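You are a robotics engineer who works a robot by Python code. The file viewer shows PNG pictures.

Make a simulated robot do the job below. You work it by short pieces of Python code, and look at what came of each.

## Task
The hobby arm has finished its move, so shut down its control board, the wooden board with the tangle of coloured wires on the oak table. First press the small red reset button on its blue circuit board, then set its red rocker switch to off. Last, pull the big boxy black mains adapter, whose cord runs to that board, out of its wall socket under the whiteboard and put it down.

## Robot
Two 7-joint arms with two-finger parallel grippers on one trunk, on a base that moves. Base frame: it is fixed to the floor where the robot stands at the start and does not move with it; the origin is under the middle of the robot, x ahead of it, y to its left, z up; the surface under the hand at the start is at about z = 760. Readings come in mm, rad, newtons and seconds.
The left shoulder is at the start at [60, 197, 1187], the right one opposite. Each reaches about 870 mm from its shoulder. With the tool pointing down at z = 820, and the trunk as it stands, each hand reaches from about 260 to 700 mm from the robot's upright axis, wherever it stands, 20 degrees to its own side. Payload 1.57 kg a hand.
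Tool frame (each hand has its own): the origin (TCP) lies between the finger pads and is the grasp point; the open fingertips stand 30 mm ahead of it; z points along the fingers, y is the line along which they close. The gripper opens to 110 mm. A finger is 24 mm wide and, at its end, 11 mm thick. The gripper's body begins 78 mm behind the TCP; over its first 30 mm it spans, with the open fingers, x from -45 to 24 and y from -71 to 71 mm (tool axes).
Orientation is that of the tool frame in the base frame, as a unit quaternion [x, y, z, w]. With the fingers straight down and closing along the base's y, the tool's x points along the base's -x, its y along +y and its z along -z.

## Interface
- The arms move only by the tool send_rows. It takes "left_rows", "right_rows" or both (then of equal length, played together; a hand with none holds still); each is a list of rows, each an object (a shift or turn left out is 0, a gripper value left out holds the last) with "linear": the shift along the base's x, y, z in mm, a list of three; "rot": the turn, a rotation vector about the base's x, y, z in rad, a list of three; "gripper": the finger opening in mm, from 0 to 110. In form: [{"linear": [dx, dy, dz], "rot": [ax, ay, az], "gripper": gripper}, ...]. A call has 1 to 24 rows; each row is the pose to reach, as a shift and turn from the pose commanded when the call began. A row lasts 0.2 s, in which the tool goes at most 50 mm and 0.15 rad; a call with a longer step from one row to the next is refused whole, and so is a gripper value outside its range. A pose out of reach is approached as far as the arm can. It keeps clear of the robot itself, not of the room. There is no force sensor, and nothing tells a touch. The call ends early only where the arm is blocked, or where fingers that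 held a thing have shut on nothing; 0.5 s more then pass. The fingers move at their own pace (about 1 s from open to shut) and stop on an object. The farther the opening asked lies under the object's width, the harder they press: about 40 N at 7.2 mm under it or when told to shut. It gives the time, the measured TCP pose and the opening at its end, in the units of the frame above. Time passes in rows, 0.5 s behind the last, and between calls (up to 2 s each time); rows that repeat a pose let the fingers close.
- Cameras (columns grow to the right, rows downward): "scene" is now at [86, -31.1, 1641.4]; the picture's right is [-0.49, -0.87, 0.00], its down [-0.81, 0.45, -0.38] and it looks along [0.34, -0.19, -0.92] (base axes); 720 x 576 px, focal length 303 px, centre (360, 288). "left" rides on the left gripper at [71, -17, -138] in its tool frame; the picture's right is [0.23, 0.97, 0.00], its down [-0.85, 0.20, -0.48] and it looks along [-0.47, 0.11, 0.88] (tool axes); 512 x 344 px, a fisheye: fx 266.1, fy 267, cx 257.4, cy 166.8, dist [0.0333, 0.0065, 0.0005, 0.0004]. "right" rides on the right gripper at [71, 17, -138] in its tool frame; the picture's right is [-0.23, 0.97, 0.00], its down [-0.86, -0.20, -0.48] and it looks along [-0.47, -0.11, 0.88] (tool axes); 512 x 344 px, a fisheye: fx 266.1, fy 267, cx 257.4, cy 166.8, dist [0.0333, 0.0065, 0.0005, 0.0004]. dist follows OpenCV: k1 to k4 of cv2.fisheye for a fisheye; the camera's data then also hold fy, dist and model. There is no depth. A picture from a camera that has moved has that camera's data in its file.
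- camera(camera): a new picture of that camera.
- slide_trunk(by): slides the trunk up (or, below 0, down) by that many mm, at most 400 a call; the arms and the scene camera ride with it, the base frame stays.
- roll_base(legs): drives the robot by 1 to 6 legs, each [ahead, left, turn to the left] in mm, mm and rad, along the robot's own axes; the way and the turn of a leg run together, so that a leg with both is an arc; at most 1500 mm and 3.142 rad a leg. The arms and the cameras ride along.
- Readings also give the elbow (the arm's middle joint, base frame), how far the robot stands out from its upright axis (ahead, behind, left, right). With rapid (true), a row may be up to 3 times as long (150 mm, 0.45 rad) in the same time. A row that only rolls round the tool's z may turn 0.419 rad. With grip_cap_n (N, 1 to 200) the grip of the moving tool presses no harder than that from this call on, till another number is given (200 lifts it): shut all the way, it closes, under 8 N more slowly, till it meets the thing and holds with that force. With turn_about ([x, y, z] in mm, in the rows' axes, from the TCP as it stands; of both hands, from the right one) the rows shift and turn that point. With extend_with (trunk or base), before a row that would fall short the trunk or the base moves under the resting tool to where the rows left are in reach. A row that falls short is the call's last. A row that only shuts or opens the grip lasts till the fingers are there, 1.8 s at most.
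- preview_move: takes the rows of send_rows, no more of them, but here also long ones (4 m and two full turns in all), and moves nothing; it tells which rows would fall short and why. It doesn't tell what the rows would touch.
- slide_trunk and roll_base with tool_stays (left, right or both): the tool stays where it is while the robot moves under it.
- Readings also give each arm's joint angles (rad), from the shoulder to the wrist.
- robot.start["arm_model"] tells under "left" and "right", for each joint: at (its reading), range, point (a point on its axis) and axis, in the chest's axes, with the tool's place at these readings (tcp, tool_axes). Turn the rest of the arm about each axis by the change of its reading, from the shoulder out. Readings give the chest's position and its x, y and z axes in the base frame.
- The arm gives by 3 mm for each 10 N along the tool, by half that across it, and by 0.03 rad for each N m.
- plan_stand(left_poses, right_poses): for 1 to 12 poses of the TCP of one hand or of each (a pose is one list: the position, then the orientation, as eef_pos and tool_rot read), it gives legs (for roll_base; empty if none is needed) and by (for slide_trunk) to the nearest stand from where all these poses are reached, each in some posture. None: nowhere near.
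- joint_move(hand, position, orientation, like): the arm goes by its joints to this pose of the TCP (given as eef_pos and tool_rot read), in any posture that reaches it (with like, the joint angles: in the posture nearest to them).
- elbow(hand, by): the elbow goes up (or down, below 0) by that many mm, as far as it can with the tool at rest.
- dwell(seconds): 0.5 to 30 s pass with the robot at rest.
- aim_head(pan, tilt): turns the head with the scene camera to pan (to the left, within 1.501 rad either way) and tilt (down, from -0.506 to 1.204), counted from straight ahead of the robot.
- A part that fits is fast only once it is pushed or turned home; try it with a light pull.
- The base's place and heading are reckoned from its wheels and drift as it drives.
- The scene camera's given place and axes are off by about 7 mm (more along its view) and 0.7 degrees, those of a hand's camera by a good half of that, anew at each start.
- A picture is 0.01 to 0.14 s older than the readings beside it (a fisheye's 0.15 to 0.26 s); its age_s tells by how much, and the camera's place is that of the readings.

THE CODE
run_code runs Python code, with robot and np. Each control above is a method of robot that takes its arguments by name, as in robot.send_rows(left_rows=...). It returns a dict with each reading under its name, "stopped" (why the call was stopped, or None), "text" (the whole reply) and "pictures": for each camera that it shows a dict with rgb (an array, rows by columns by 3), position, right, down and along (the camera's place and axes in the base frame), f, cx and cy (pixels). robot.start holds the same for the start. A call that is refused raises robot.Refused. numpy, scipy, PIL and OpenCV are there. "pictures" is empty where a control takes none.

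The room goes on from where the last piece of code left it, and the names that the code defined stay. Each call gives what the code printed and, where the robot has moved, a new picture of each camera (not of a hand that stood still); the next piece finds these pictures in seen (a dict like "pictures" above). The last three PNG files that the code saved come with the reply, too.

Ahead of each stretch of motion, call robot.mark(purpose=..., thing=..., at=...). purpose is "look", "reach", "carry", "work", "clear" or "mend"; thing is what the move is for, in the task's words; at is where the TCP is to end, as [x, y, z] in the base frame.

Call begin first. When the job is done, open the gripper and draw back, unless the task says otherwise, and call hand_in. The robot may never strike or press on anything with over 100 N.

Request:
begin()

```text
The code runs in /workdir/runs/start0.
clock: 0.0
left_eef_pos: [490.7, 35.6, 1137.0]
left_tool_rot: [0.0, 1.0, 0.002, -0.001]
left_opening: 109.9
left_joint angles: [-0.363, 0.407, -0.002, 1.529, 0.0, 1.206, 0.361]
left_elbow: [205.4, 140.6, 1458.5]
right_eef_pos: [317.0, -320.1, 1077.2]
right_tool_rot: [0.0, 1.0, 0.0, 0.0]
right_opening: 109.9
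right_joint angles: [0.379, -0.03, -0.066, 2.318, -0.003, 0.853, -0.443]
right_elbow: [82.8, -210.4, 1500.3]
trunk travel left (down, up): [-682.0, 308.0]
robot x, y, heading: [-0.4, -1.1, -0.001]
stands out: [537.0, 320.0, 308.0, 391.0]
chest position: [1.7, -1.5, 1186.4]
chest axes: [[1.0, 0.0, -0.0017], [0.0, 1.0, 0.0009], [0.0017, -0.0009, 1.0]]
head pan, tilt: [-0.508, 1.176]
at 0 s; pictures: scene, right, left
```

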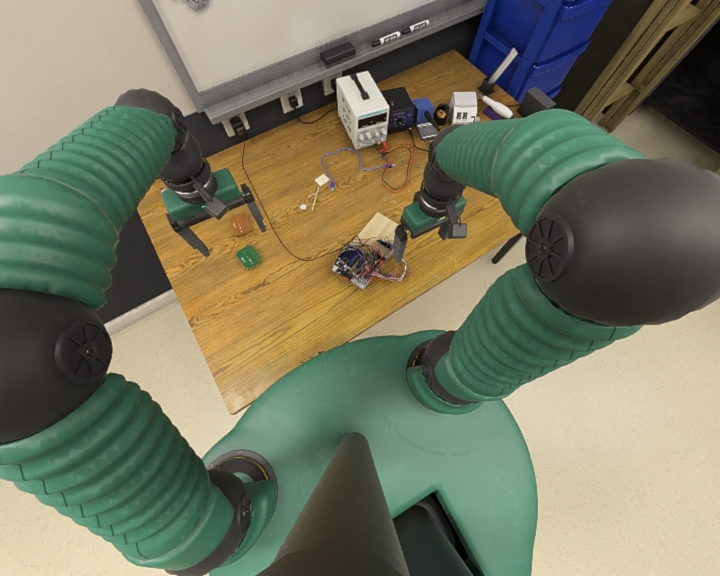

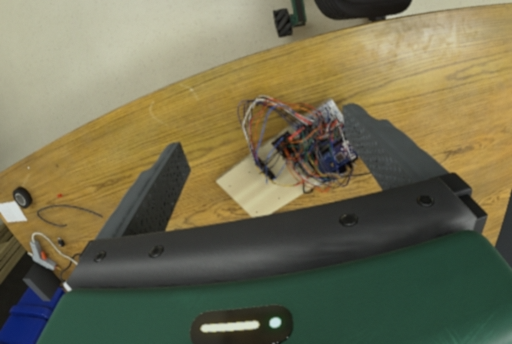

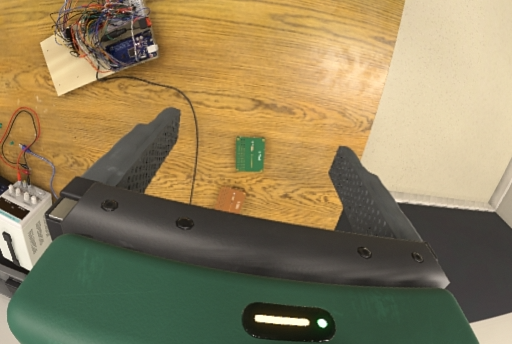

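```python
import cv2, pickle
from PIL import Image
S=robot.start
print(S.keys())
for k,p in S['pictures'].items():
    print(k,{a:b for a,b in p.items() if a!='rgb'})
print(S['arm_model'])
def crop(p,x0,y0,x1,y1,s,name):
    im=p['rgb'] if isinstance(p,dict) else p
    c=cv2.resize(np.asarray(im)[y0:y1,x0:x1].astype(np.uint8),None,fx=s,fy=s,interpolation=cv2.INTER_CUBIC)
    Image.fromarray(c).save(name)
P0=S['pictures']
crop(P0['scene'],310,200,430,300,8,'a.png')
crop(P0['scene'],200,60,360,180,6,'b.png')
crop(P0['left'],30,0,180,100,7,'c.png')
```

```text
dict_keys(['stopped', 'text', 'clock', 'left_eef_pos', 'left_tool_rot', 'left_opening', 'left_joint angles', 'left_elbow', 'right_eef_pos', 'right_tool_rot', 'right_opening', 'right_joint angles', 'right_elbow', 'trunk travel left (down, up)', 'robot x, y, heading', 'stands out', 'chest position', 'chest axes', 'head pan, tilt', 'pictures', 'arm_model'])
scene {'position': array([  86. ,  -31.1, 1641.4]), 'right': array([-0.4858, -0.8741,  0.    ]), 'down': array([-0.8073,  0.4487, -0.3833]), 'along': array([ 0.335 , -0.1862, -0.9236]), 'f': 302.9, 'cx': 360.0, 'cy': 288.0, 'age_s': 0.12}
right {'position': array([ 244.6, -304.4, 1214.8]), 'right': array([ 2.257e-01,  9.742e-01, -8.000e-04]), 'down': array([ 0.856 , -0.198 ,  0.4776]), 'along': array([ 0.4651, -0.1085, -0.8786]), 'f': 266.1, 'cx': 257.4, 'cy': 166.8, 'fy': 267.0, 'dist': array([0.0333, 0.0065, 0.0005, 0.0004]), 'model': 'fisheye', 'age_s': 0.215}
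left {'position': array([ 419.1,   17.6, 1275.2]), 'right': array([-0.2281,  0.9736,  0.0017]), 'down': array([0.8559, 0.1997, 0.4771]), 'along': array([ 0.4642,  0.1102, -0.8789]), 'f': 266.1, 'cx': 257.4, 'cy': 166.8, 'fy': 267.0, 'dist': array([0.0333, 0.0065, 0.0005, 0.0004]), 'model': 'fisheye', 'age_s': 0.178}
{'left': {'at': [-0.36355, 0.40684, -0.00227, 1.52821, 0.0007, 1.20602, 0.36128], 'range': [[-2.25147, 2.25147], [-0.31416, 2.70526], [-2.56563, 2.56563], [0.03491, 2.56563], [-2.86234, 2.86234], [-2.00713, 2.00713], [-3.00197, 3.00197]], 'point': [[58.2, 198.2, -99.1], [58.0, 198.3, 0.9], [92.3, 185.2, 86.5], [202.9, 143.3, 272.4], [301.2, 106.1, 270.5], [485.3, 36.6, 196.0], [485.4, 36.5, 126.0]], 'axis': [[-0.0017, 0.0009, 1.0], [0.3555, 0.9347, -0.0002], [-0.3682, 0.1398, -0.9192], [0.3536, 0.9354, 0.0006], [-0.8748, 0.3305, 0.3544], [0.3534, 0.9355, 0.0], [-0.0023, 0.0009, 1.0]], 'slides': [False, False, False, False, False, False, False], 'tcp': [485.8, 36.4, -47.0], 'tool_axes': [[-1.0, 0.0, -0.0023], [0.0, 1.0, -0.0009], [0.0023, -0.0009, -1.0]]}, 'right': {'at': [0.37926, -0.03002, -0.06597, 2.31762, -0.00367, 0.85347, -0.44296], 'range': [[-2.25147, 2.25147], [-0.31416, 2.70526], [-2.56563, 2.56563], [0.03491, 2.56563], [-2.86234, 2.86234], [-2.00713, 2.00713], [-3.00197, 3.00197]], 'point': [[58.2, -196.2, -98.8], [58.0, -196.1, 1.2], [55.2, -195.0, 94.4], [80.8, -207.7, 312.8], [169.3, -249.8, 274.7], [312.8, -318.0, 136.8], [313.0, -318.1, 66.8]], 'axis': [[0.0017, -0.0009, -1.0], [0.3703, 0.9289, -0.0002], [-0.0295, 0.012, 0.9995], [0.4307, 0.9025, 0.0019], [0.6821, -0.3241, -0.6556], [0.4285, 0.9035, -0.0009], [0.0019, -0.0019, -1.0]], 'slides': [False, False, False, False, False, False, False], 'tcp': [313.3, -318.5, -106.2], 'tool_axes': [[-1.0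, -0.0001, -0.0019], [-0.0001, 1.0, -0.0019], [0.0019, -0.0019, -1.0]]}}
at 0 s; pictures: a.png, b.png, c.png
```

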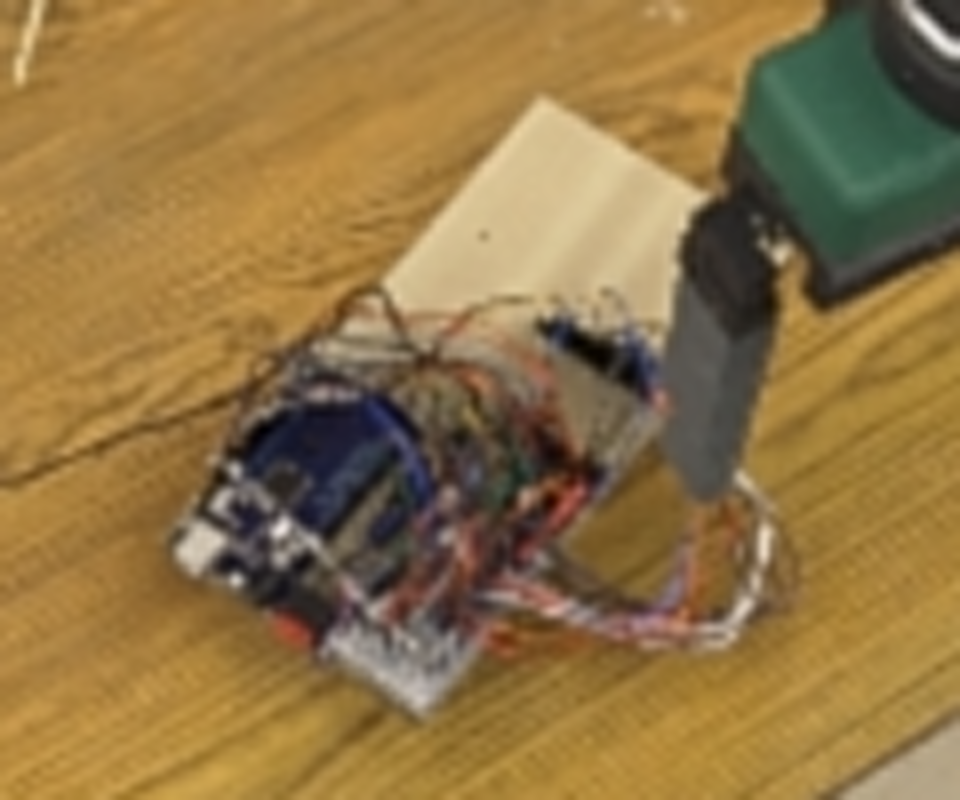

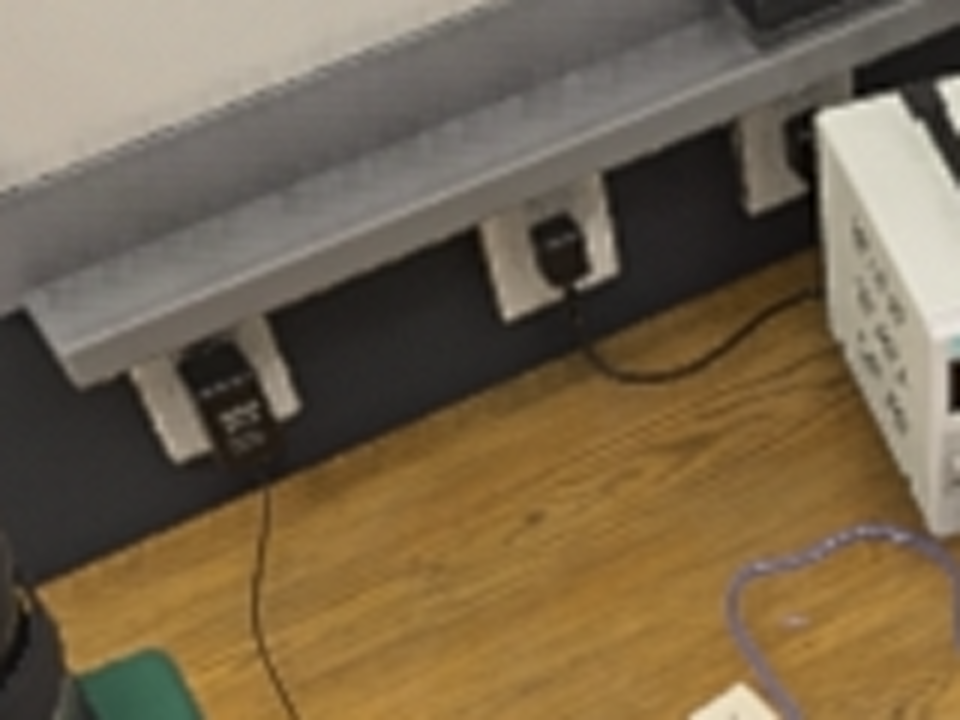

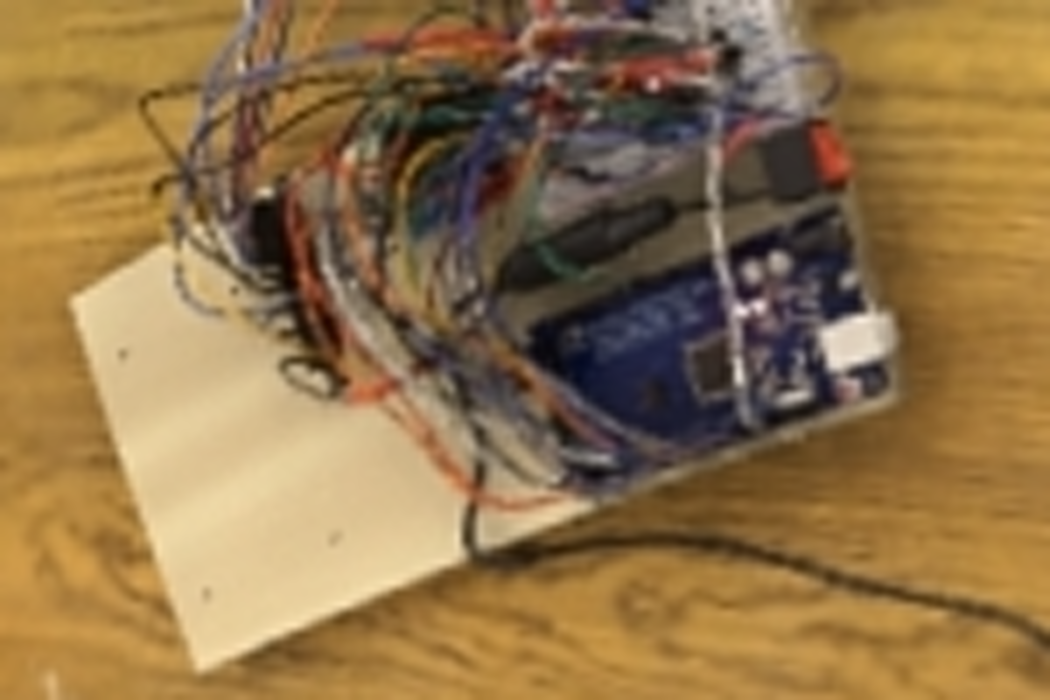

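```python
from scipy.spatial.transform import Rotation as Rot
np.set_printoptions(precision=3,suppress=True)
def Rc(p): return np.stack([p['right'],p['down'],p['along']],1)
def ray(p,u,v):
    if p.get('model')=='fisheye':
        K=np.array([[p['f'],0,p['cx']],[0,p['fy'],p['cy']],[0,0,1.]])
        x,y=cv2.fisheye.undistortPoints(np.array([[[u,v]]],float),K,np.array(p['dist'],float))[0,0]
    else: x,y=(u-p['cx'])/p['f'],(v-p['cy'])/p['f']
    d=Rc(p)@np.array([x,y,1.]); return np.array(p['position'],float),d/np.linalg.norm(d)
def proj(p,X):
    X=np.atleast_2d(np.array(X,float)); c=(X-p['position'])@Rc(p)
    if p.get('model')=='fisheye':
        r=np.hypot(c[:,0],c[:,1]); t=np.arctan2(r,c[:,2]); k=p['dist']
        td=t*(1+k[0]*t**2+k[1]*t**4+k[2]*t**6+k[3]*t**8)
        return np.stack([p['f']*td*c[:,0]/r+p['cx'],p['fy']*td*c[:,1]/r+p['cy']],1)
    return np.stack([p['f']*c[:,0]/c[:,2]+p['cx'],p['f']*c[:,1]/c[:,2]+p['cy']],1)
def onz(p,u,v,z):
    o,d=ray(p,u,v); return o+d*(z-o[2])/d[2]
def tri(obs):
    A=np.zeros((3,3));b=np.zeros(3);rs=[ray(*o) for o in obs]
    for o,d in rs:
        M=np.eye(3)-np.outer(d,d);A+=M;b+=M@o
    X=np.linalg.solve(A,b)
    return X,[round(float(np.linalg.norm(np.cross(X-o,d))),2) for o,d in rs]
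def avg(cam,n=6):
    ps=[robot.camera(camera=cam)['pictures'][cam] for i in range(n)]
    p=dict(ps[-1]); p['rgb']=np.mean([q['rgb'].astype(float) for q in ps],0).round().astype(np.uint8); return p
r=robot.camera(camera='left'); print(r['text'])
A0={c:avg(c,4) for c in ['scene','left','right']}
crop(A0['right'],290,90,370,180,11,'a.png')
crop(A0['left'],110,0,170,70,14,'b.png')
crop(A0['scene'],325,240,385,295,15,'c.png')
print('corner far',tri([(P0['scene'],310+542/8-.5,200+97/8-.5),(P0['left'],30+200/7-.5,670/7-.5)]))
print('usb',tri([(P0['scene'],310+198/8-.5,200+548/8-.5),(P0['left'],30+860/7-.5,340/7-.5)]))
print('rocker',tri([(P0['scene'],310+290/8-.5,200+630/8-.5),(P0['left'],30+830/7-.5,152/7-.5)]))
for n,uv in dict(tc=(231,414),te=(520,232),wall1=(206,158),wall2=(336,101),wall3=(454,50),tl=(137,203),green=(249,257),brown=(240,225)).items(): print(n,onz(P0['scene'],*uv,760))
print(tri([(P0['scene'],249,257),(P0['left'],250,154)]))
```

```text
taken
corner far (array([ 605.746, -386.564,  791.817]), [4.84, 4.84])
usb (array([ 478.02 , -157.949,  816.698]), [3.61, 3.61])
rocker (array([ 432.225, -173.097,  814.888]), [3.09, 3.09])
tc [253.707 272.221 760.   ]
te [ 321.293 -786.547  760.   ]
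wall1 [1164.067   45.109  760.   ]
wall2 [1204.668 -536.557  760.   ]
wall3 [ 1245.147 -1178.15    760.   ]
tl [1078.824  326.857  760.   ]
green [679.646  56.802 760.   ]
brown [812.288  38.636 760.   ]
(array([628.64 ,  51.357, 835.523]), [2.09, 2.09])
at 0 s; pictures: a.png, b.png, c.png
```

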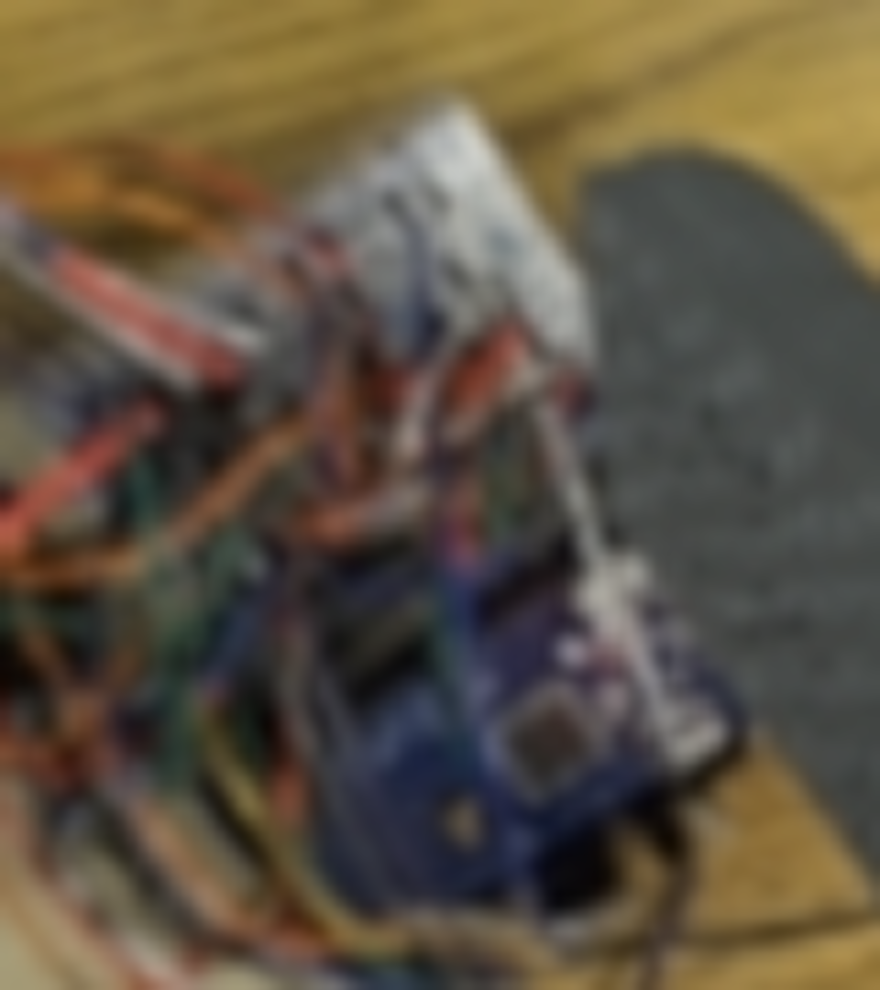

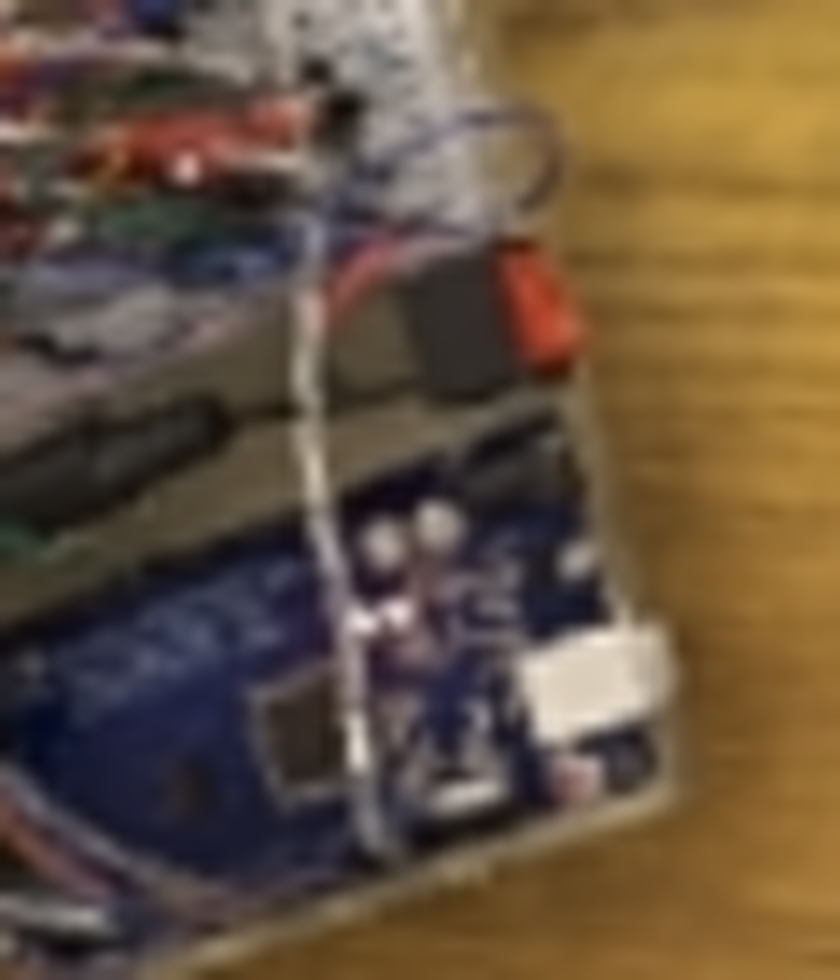

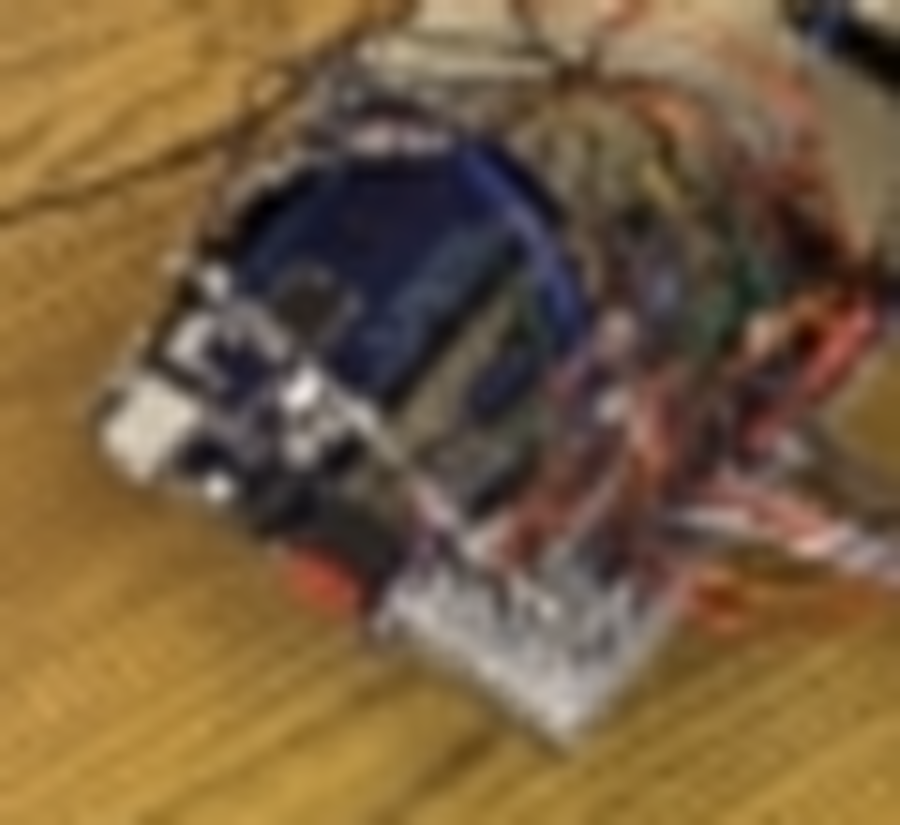

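```python
def ortho(p,x0,x1,y0,y1,z,s=1.):
    xs=np.arange(x1,x0,-1/s); ys=np.arange(y1,y0,-1/s)
    X,Y=np.meshgrid(xs,ys,indexing='ij')
    uv=proj(p,np.stack([X.ravel(),Y.ravel(),np.full(X.size,z)],1)).reshape(X.shape+(2,)).astype(np.float32)
    return cv2.remap(np.asarray(p['rgb']).astype(np.uint8),uv[...,0],uv[...,1],cv2.INTER_CUBIC)
ims=[ortho(A0[c],300,750,-500,-50,770,1.4) for c in ['scene','left','right']]
Image.fromarray(np.hstack(ims)).save('a.png')
Image.fromarray(ortho(A0['scene'],200,1300,-800,400,760,.9)).save('b.png')
print('chip',tri([(A0['right'],290+545/11-.5,90+740/11-.5),(A0['left'],110+315/14-.5,732/14-.5)]))
print('chip',tri([(A0['right'],290+545/11-.5,90+740/11-.5),(A0['scene'],325+305/15-.5,240+303/15-.5)]))
print('corner',tri([(A0['right'],217,181),(A0['left'],30+70/7-.5,300/7-.5)]))
```

```text
chip (array([ 489.801, -206.155,  783.23 ]), [3.14, 3.14])
chip (array([ 494.236, -206.253,  787.733]), [8.9, 8.9])
corner (array([ 489.097, -442.203,  781.828]), [2.62, 2.62])
at 0 s; pictures: a.png, b.png
```

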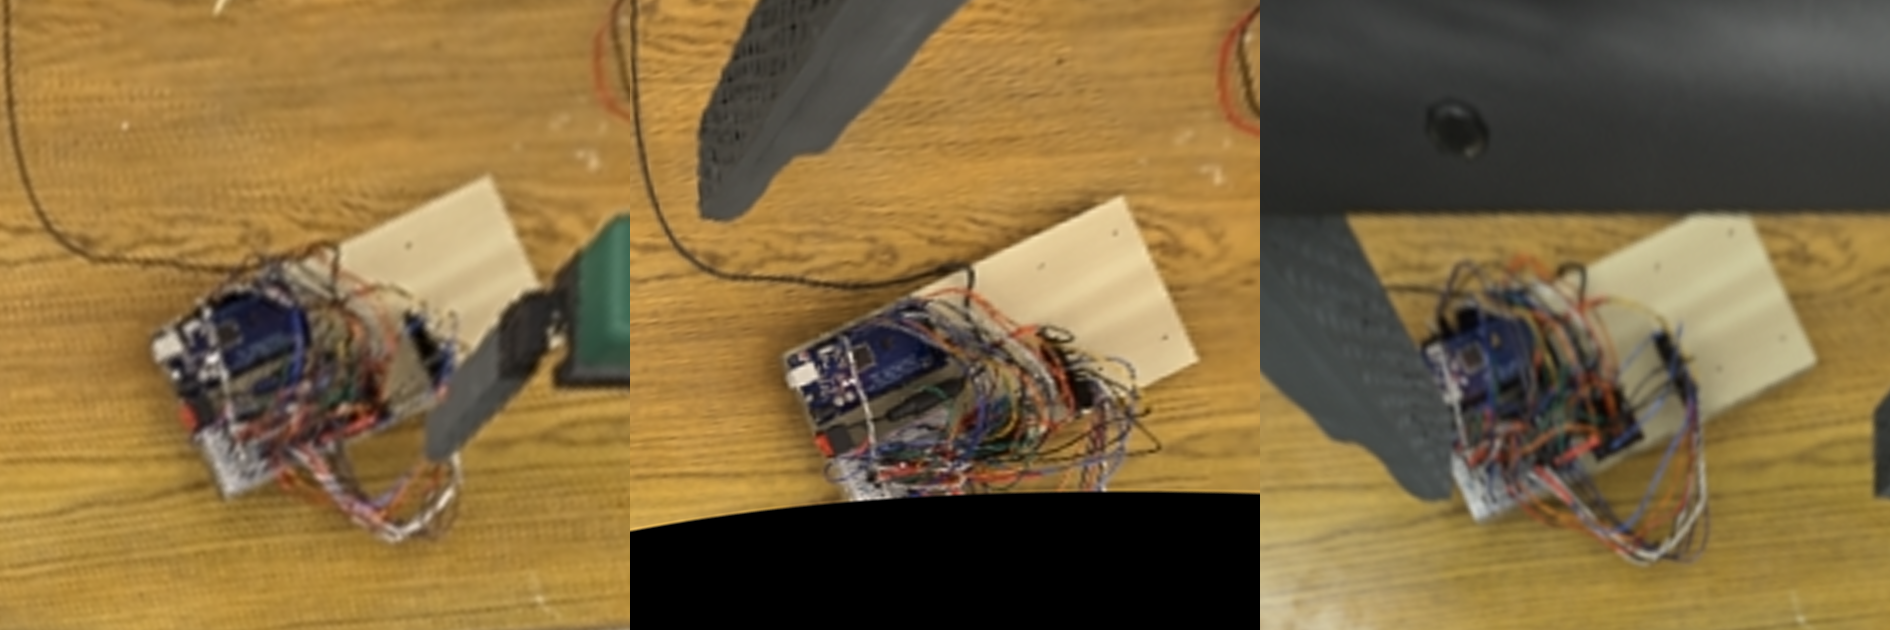

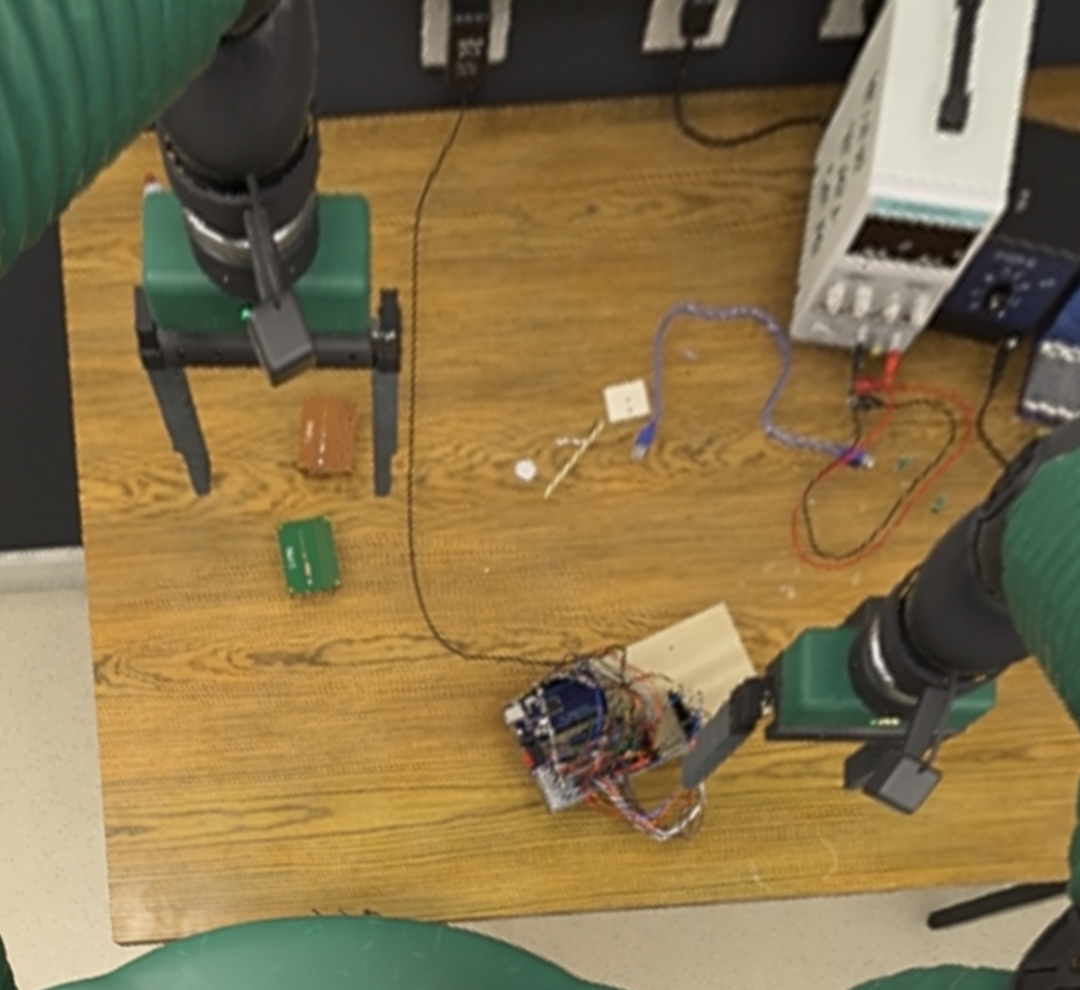

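```python
crop(A0['left'],90,95,200,205,8,'a.png')
crop(A0['left'],320,135,430,245,8,'b.png')
def toolcam(p,pos,q):
    R=Rot.from_quat(q).as_matrix(); t=dict(p)
    t['position']=R.T@(p['position']-np.array(pos))
    for k in ['right','down','along']: t[k]=R.T@p[k]
    return t
TL=toolcam(A0['left'],S['left_eef_pos'],S['left_tool_rot']); TR=toolcam(A0['right'],S['right_eef_pos'],S['right_tool_rot'])
print(TL['position'],Rc(TL).T,TR['position'],Rc(TR).T)
def plane_view(p,O,eu,ev,u0,u1,v0,v1,s,grid=None):
    us=np.arange(u0,u1,1/s);vs=np.arange(v0,v1,1/s)
    V,U=np.meshgrid(vs,us,indexing='ij')
    X=np.array(O)+U.reshape(-1,1)*np.array(eu)+V.reshape(-1,1)*np.array(ev)
    uv=proj(p,X).reshape(U.shape+(2,)).astype(np.float32)
    im=cv2.remap(np.asarray(p['rgb']).astype(np.uint8),uv[...,0],uv[...,1],cv2.INTER_CUBIC)
    if grid:
        for u in np.arange(np.ceil(u0/grid)*grid,u1,grid):
            for v in np.arange(np.ceil(v0/grid)*grid,v1,grid):
                cv2.circle(im,(int(round((u-u0)*s)),int(round((v-v0)*s))),3 if (u==0 and v==0) else 1,(0,255,255),-1)
    return im
def gam(im,g=.6): return (255*(im/255.)**g).astype(np.uint8)
ims=[gam(plane_view(T,[0,y,0],[1,0,0],[0,0,1],-30,30,-50,45,7,10)) for T in (TL,TR) for y in (-55,55)]
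Image.fromarray(np.hstack(ims)).save('c.png')
```

```text
[  71.876  -17.447 -138.127] [[ 0.228  0.974  0.003]
 [-0.855  0.202 -0.478]
 [-0.466  0.107  0.878]] [  72.4   15.7 -137.6] [[-0.226  0.974  0.001]
 [-0.856 -0.198 -0.478]
 [-0.465 -0.108  0.879]]
at 0 s; pictures: a.png, b.png, c.png
```

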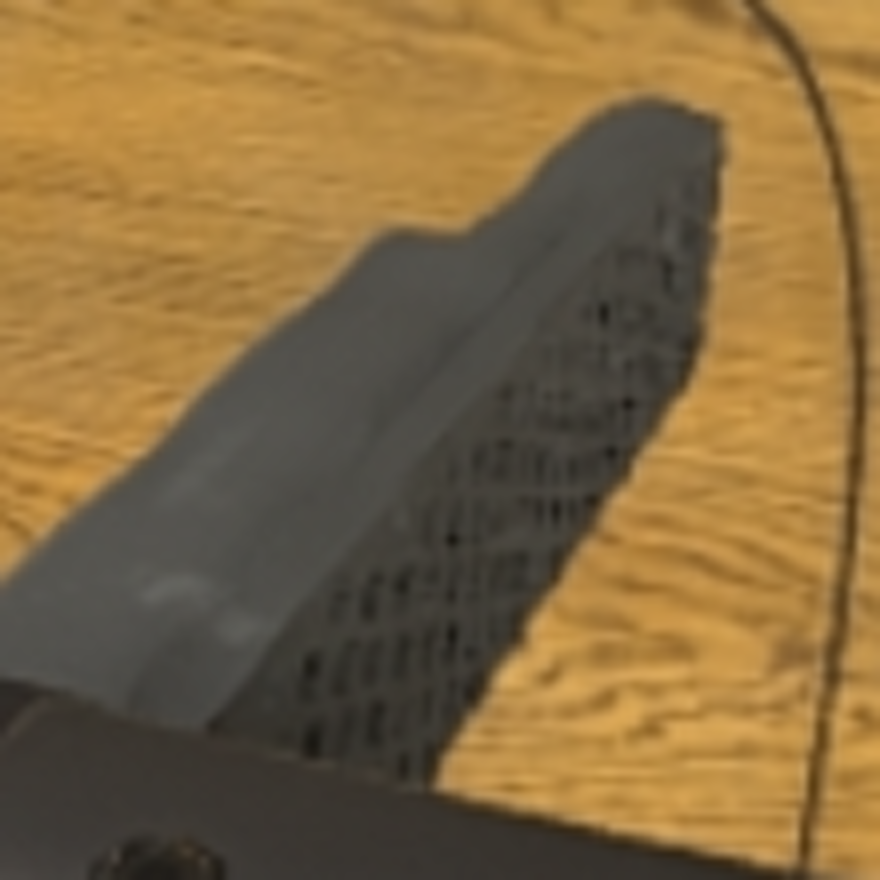

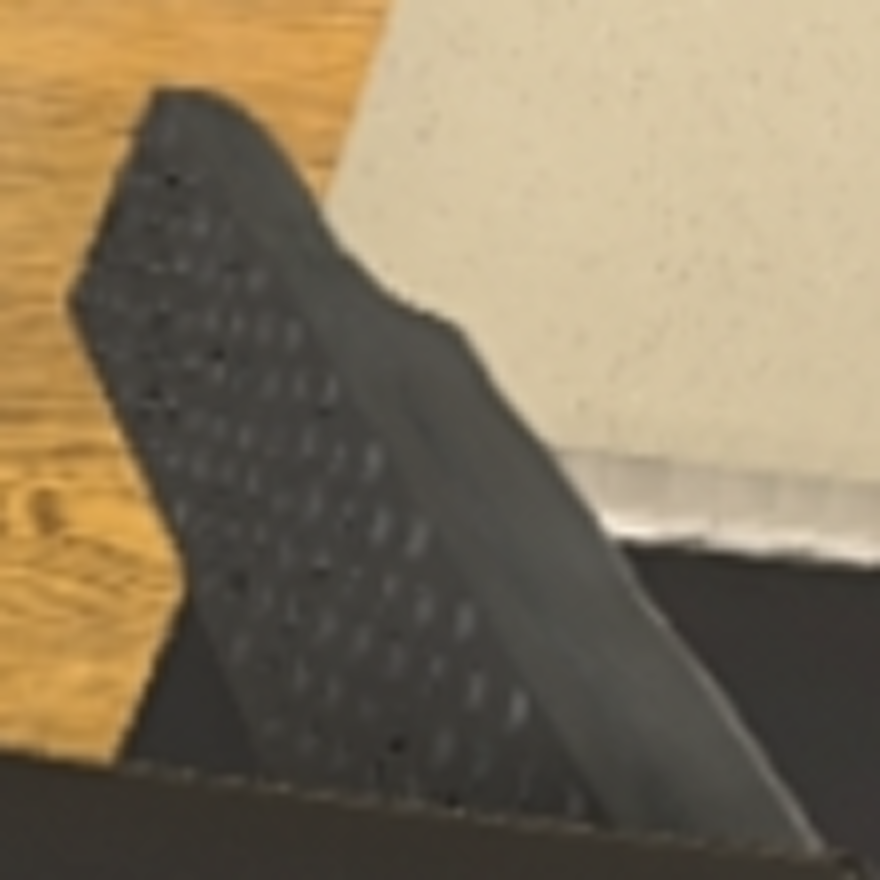

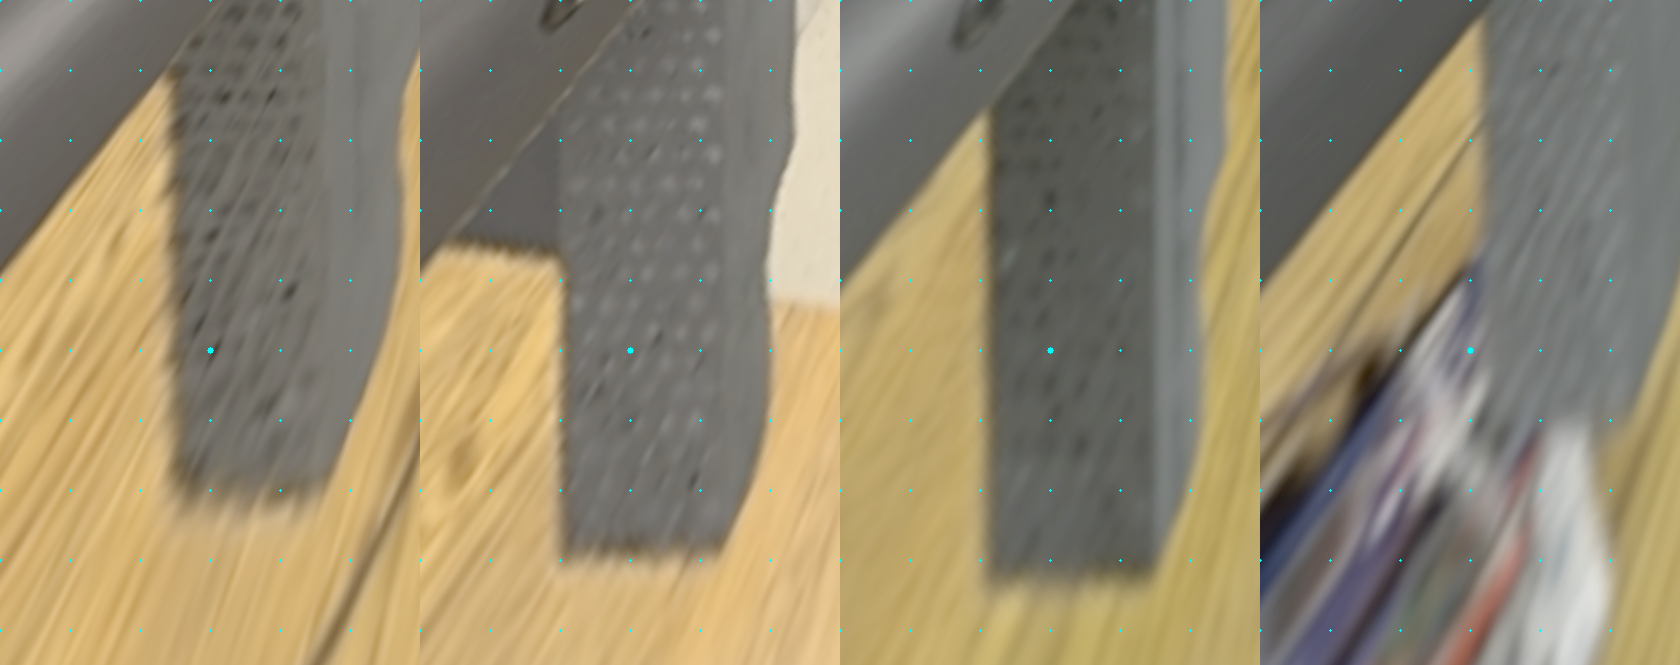

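```python
cur={k:S[k] for k in S if k not in('pictures','arm_model')}
def upd(r):
    for k in r:
        if k!='pictures': cur[k]=r[k]
    return r
def pose(h): return np.array(cur[h+'_eef_pos'],float),Rot.from_quat(cur[h+'_tool_rot'])
cmd={h:pose(h) for h in('left','right')}
def mkrows(h,pos,R=None,grip=None,step=35,astep=.11,n=None,via=None):
    p0,R0=cmd[h]; R=R0 if R is None else R
    d=np.array(pos,float)-p0; rv=(R*R0.inv()).as_rotvec()
    def path(s):
        if via is None: return d*s
        c=np.array(via,float)-p0; return 2*s*(1-s)*c+s*s*d
    L=sum(np.linalg.norm(path((i+1)/20)-path(i/20)) for i in range(20))
    if n is None: n=int(max(1,np.ceil(L/step*1.25),np.ceil(np.linalg.norm(rv)/astep*1.25)))
    n=min(n,24); rows=[]
    for i in range(1,n+1):
        t=i/n; s=.5*t+.5*(3*t*t-2*t**3)
        row={'linear':path(s).tolist(),'rot':(rv*s).tolist()}
        if grip is not None: row['gripper']=grip
        rows.append(row)
    return rows,R
def go(h,pos,R=None,grip=None,step=35,astep=.11,n=None,via=None,**kw):
    rows,R=mkrows(h,pos,R,grip,step,astep,n,via)
    r=upd(robot.send_rows(**{h+'_rows':rows},**kw))
    if r['stopped']: print('STOPPED',r['text']); cmd[h]=pose(h)
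    else: cmd[h]=(np.array(pos,float),R)
    print(h,'at',pose(h)[0],'err',pose(h)[0]-pos,'rot err',(pose(h)[1]*R.inv()).as_rotvec(),'open',cur[h+'_opening'],'t',cur['clock'])
    return r
Rdown=Rot.from_quat([0,1,0,0])
def Rz(a): return Rot.from_euler('z',a,degrees=True)
views=[dict(p=A0['left'],pos=pose('left')[0],R=pose('left')[1],cmd=cmd['left'])]
def snap(h='left',n=5):
    p=avg(h,n); v=dict(p=p,pos=pose(h)[0],R=pose(h)[1],cmd=cmd[h])
    if h=='left': views.append(v)
    return p
R1=Rz(25)*Rdown
print(robot.preview_move(left_rows=mkrows('left',[502,-172,808],R1)[0])['text'])
robot.mark(purpose='reach',thing='small red reset button',at=[502,-172,850])
r=go('left',[490,-85,915],R1,grip=0)
print(r['text'])
p1=snap(); crop(p1,100,0,400,220,4,'a.png')
```

```text
every row is in reach
left at [487.3 -85.6 915.9] err [-2.7 -0.6  0.9] rot err [-0.007 -0.004  0.003] open 0.0 t 3.1
clock: 3.1
left_eef_pos: [487.3, -85.6, 915.9]
left_tool_rot: [-0.218, 0.976, -0.004, 0.001]
left_opening: 0.0
left_joint angles: [-0.478, 0.895, 0.157, 1.464, -0.169, 0.785, 1.136]
left_elbow: [289.6, 70.0, 1353.2]
right_eef_pos: [317.1, -320.3, 1077.3]
right_tool_rot: [0.0, 1.0, 0.001, 0.0]
right_opening: 109.9
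right_joint angles: [0.379, -0.031, -0.066, 2.316, -0.003, 0.857, -0.442]
right_elbow: [82.8, -210.4, 1500.3]
left joints allow a turn about the tool's z of: [4.712, 0.0]
trunk travel left (down, up): [-682.0, 308.0]
robot x, y, heading: [-0.4, -1.1, -0.001]
stands out: [542.0, 320.0, 308.0, 392.0]
chest position: [1.9, -2.0, 1186.0]
chest axes: [[1.0, 0.0, -0.0018], [0.0, 1.0, 0.0014], [0.0018, -0.0014, 1.0]]
head pan, tilt: [-0.508, 1.176]
at 3 s; pictures: scene, left, a.png
```

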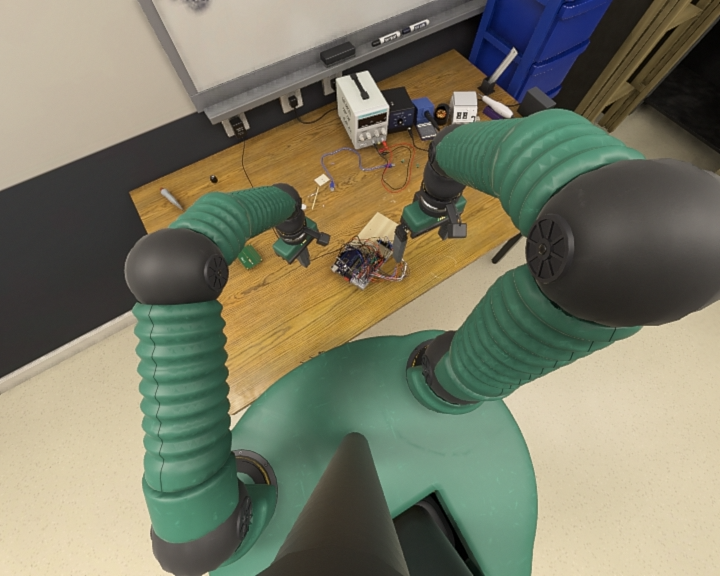

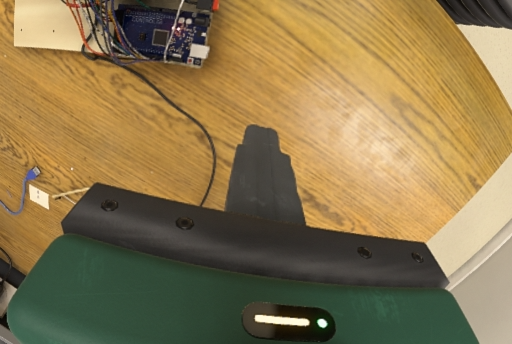

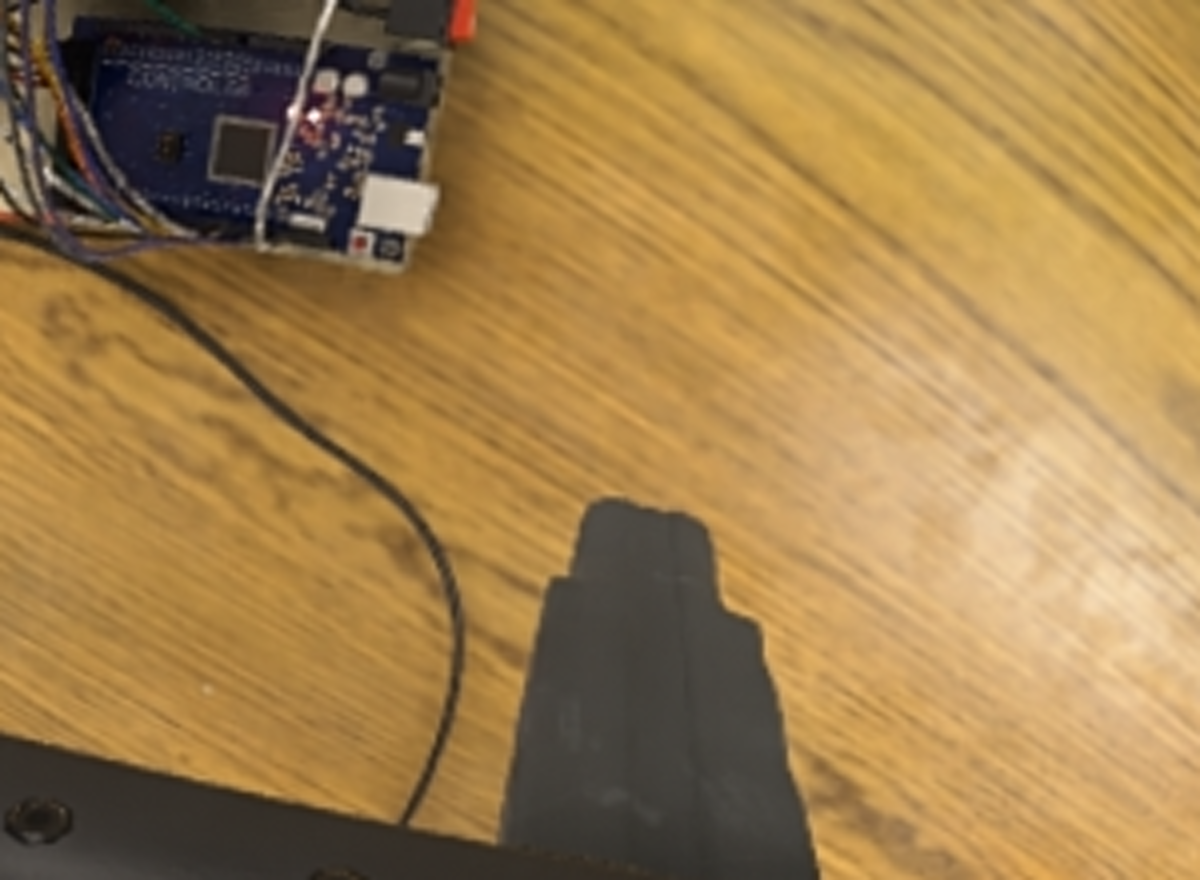

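```python
from scipy.optimize import least_squares
SC1=avg('scene',4)
T1=toolcam(p1,cur['left_eef_pos'],cur['left_tool_rot']); print(T1['position'],Rc(T1).T)
fc=np.array([[12,-55,30],[-12,-55,30],[12,55,30],[-12,55,30.]])
fuv=np.array([[180.25,110],[177.25,140.6],[339.4,146.25],[328.25,172.5]])-.5
print(proj(TL,fc),proj(T1,[[12,0,30],[12,11,30],[12,-11,30]]))
crop(p1,230,115,300,175,14,'a.png')
crop(p1,160,0,230,75,13,'b.png')
ims=[ortho(v['p'],380,800,-400,100,760,1.6) for v in views]
Image.fromarray(np.hstack(ims)).save('c.png')
```

```text
[  70.717  -16.949 -139.38 ] [[ 0.226  0.974 -0.001]
 [-0.854  0.198 -0.481]
 [-0.468  0.109  0.877]]
[[183.011 111.694]
 [179.226 143.761]
 [338.157 146.205]
 [326.864 174.798]] [[262.031 125.226]
 [277.795 128.751]
 [246.062 121.749]]
at 3 s; pictures: a.png, b.png, c.png
```

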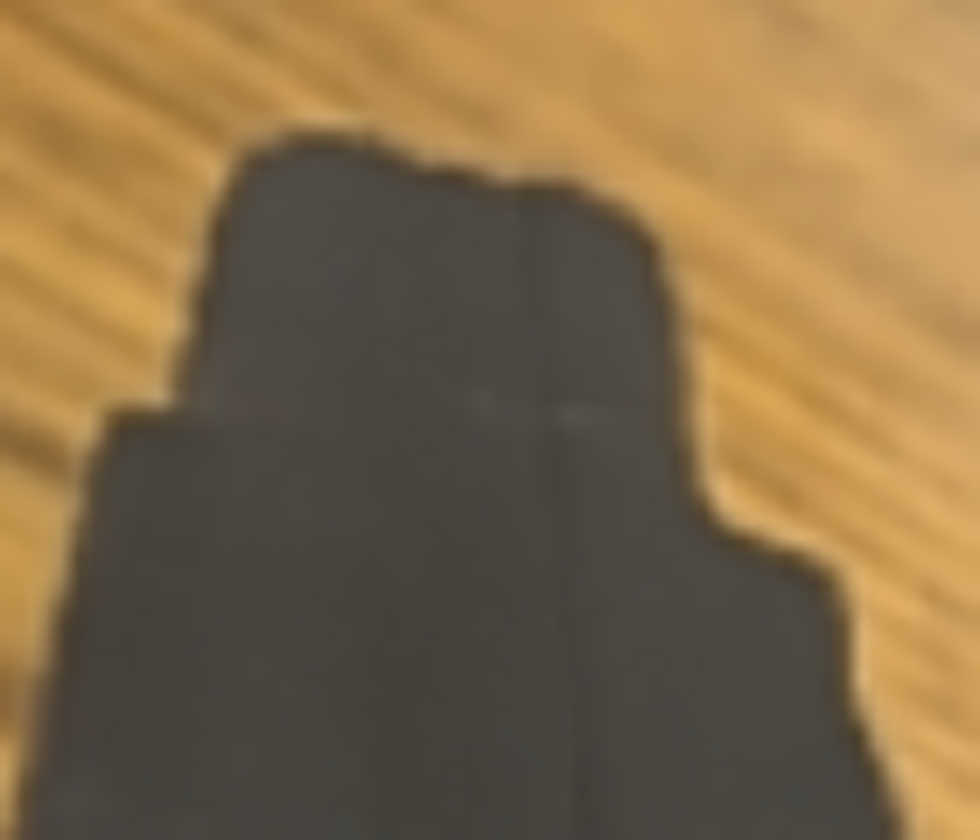

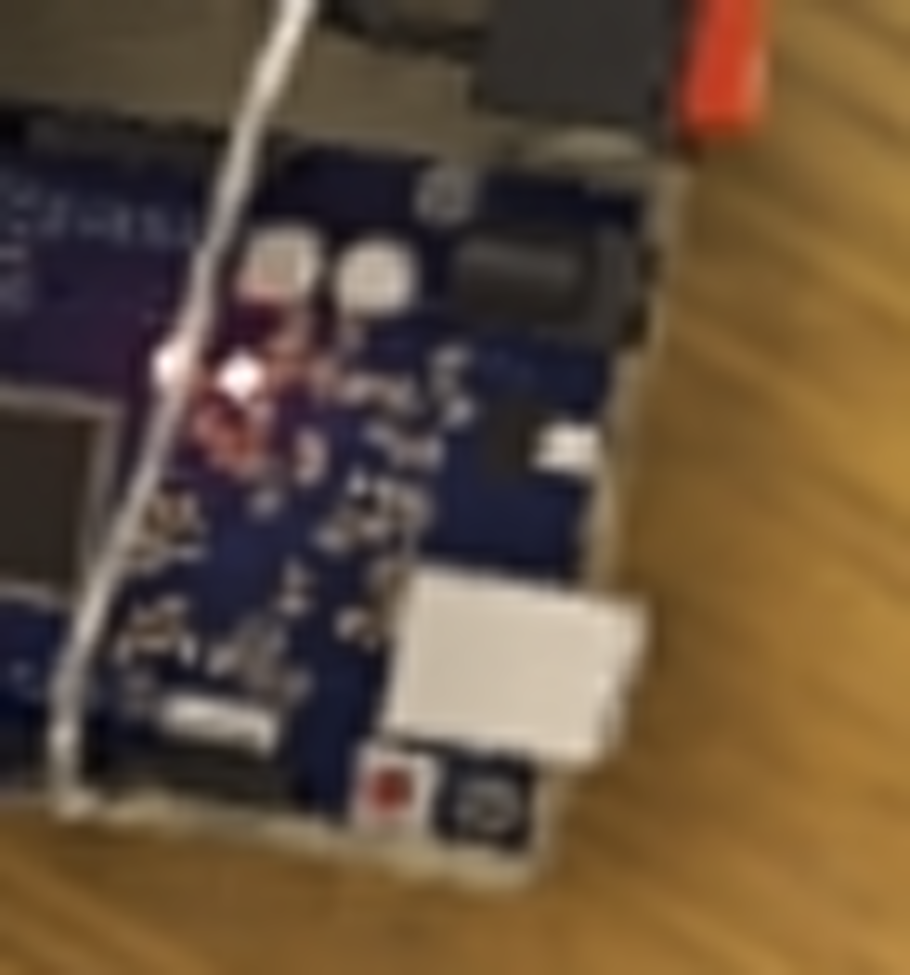

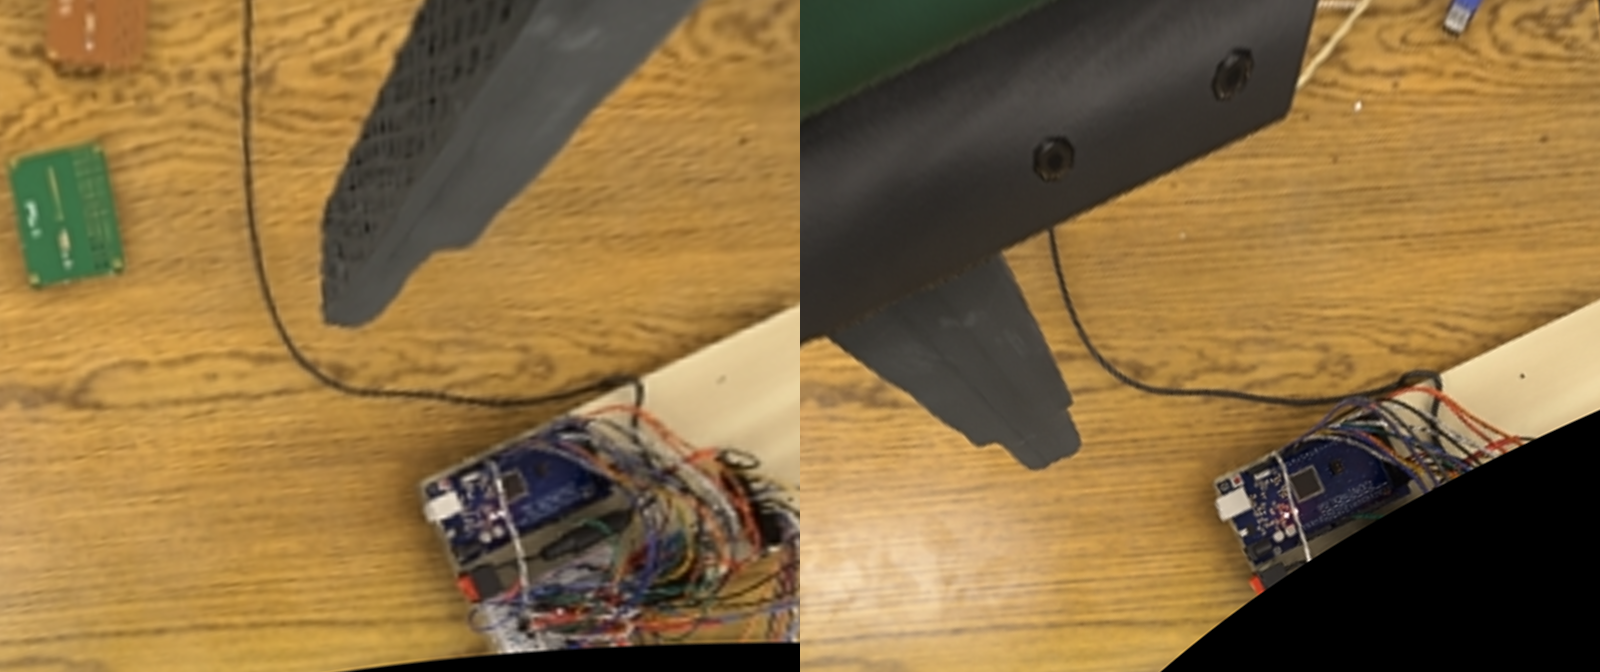

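```python
U=np.array([np.sin(np.radians(25)),-np.cos(np.radians(25)),0]); V=np.array([np.cos(np.radians(25)),np.sin(np.radians(25)),0]); Z=np.array([0,0,1.])
B=onz(p1,189.5,60.3,775); print(B, tri([(p1,189.5,60.3),(A0['left'],110+570/14-.5,783/14-.5)]))
tgt=B+V*10+Z*(30+45)
robot.mark(purpose='reach',thing='small red reset button',at=tgt.tolist())
r=go('left',tgt,R1,step=25,via=[494,-150,900])
p2=snap(); crop(p2,180,0,330,150,7,'a.png')
```

```text
[ 496.439 -170.743  775.   ] (array([ 494.554, -169.569,  783.275]), [0.08, 0.08])
left at [ 503.7 -165.7  850.5] err [-1.802  0.817  0.5  ] rot err [-0.002 -0.     0.003] open 0.0 t 5.3
at 5 s; pictures: scene, left, a.png
```

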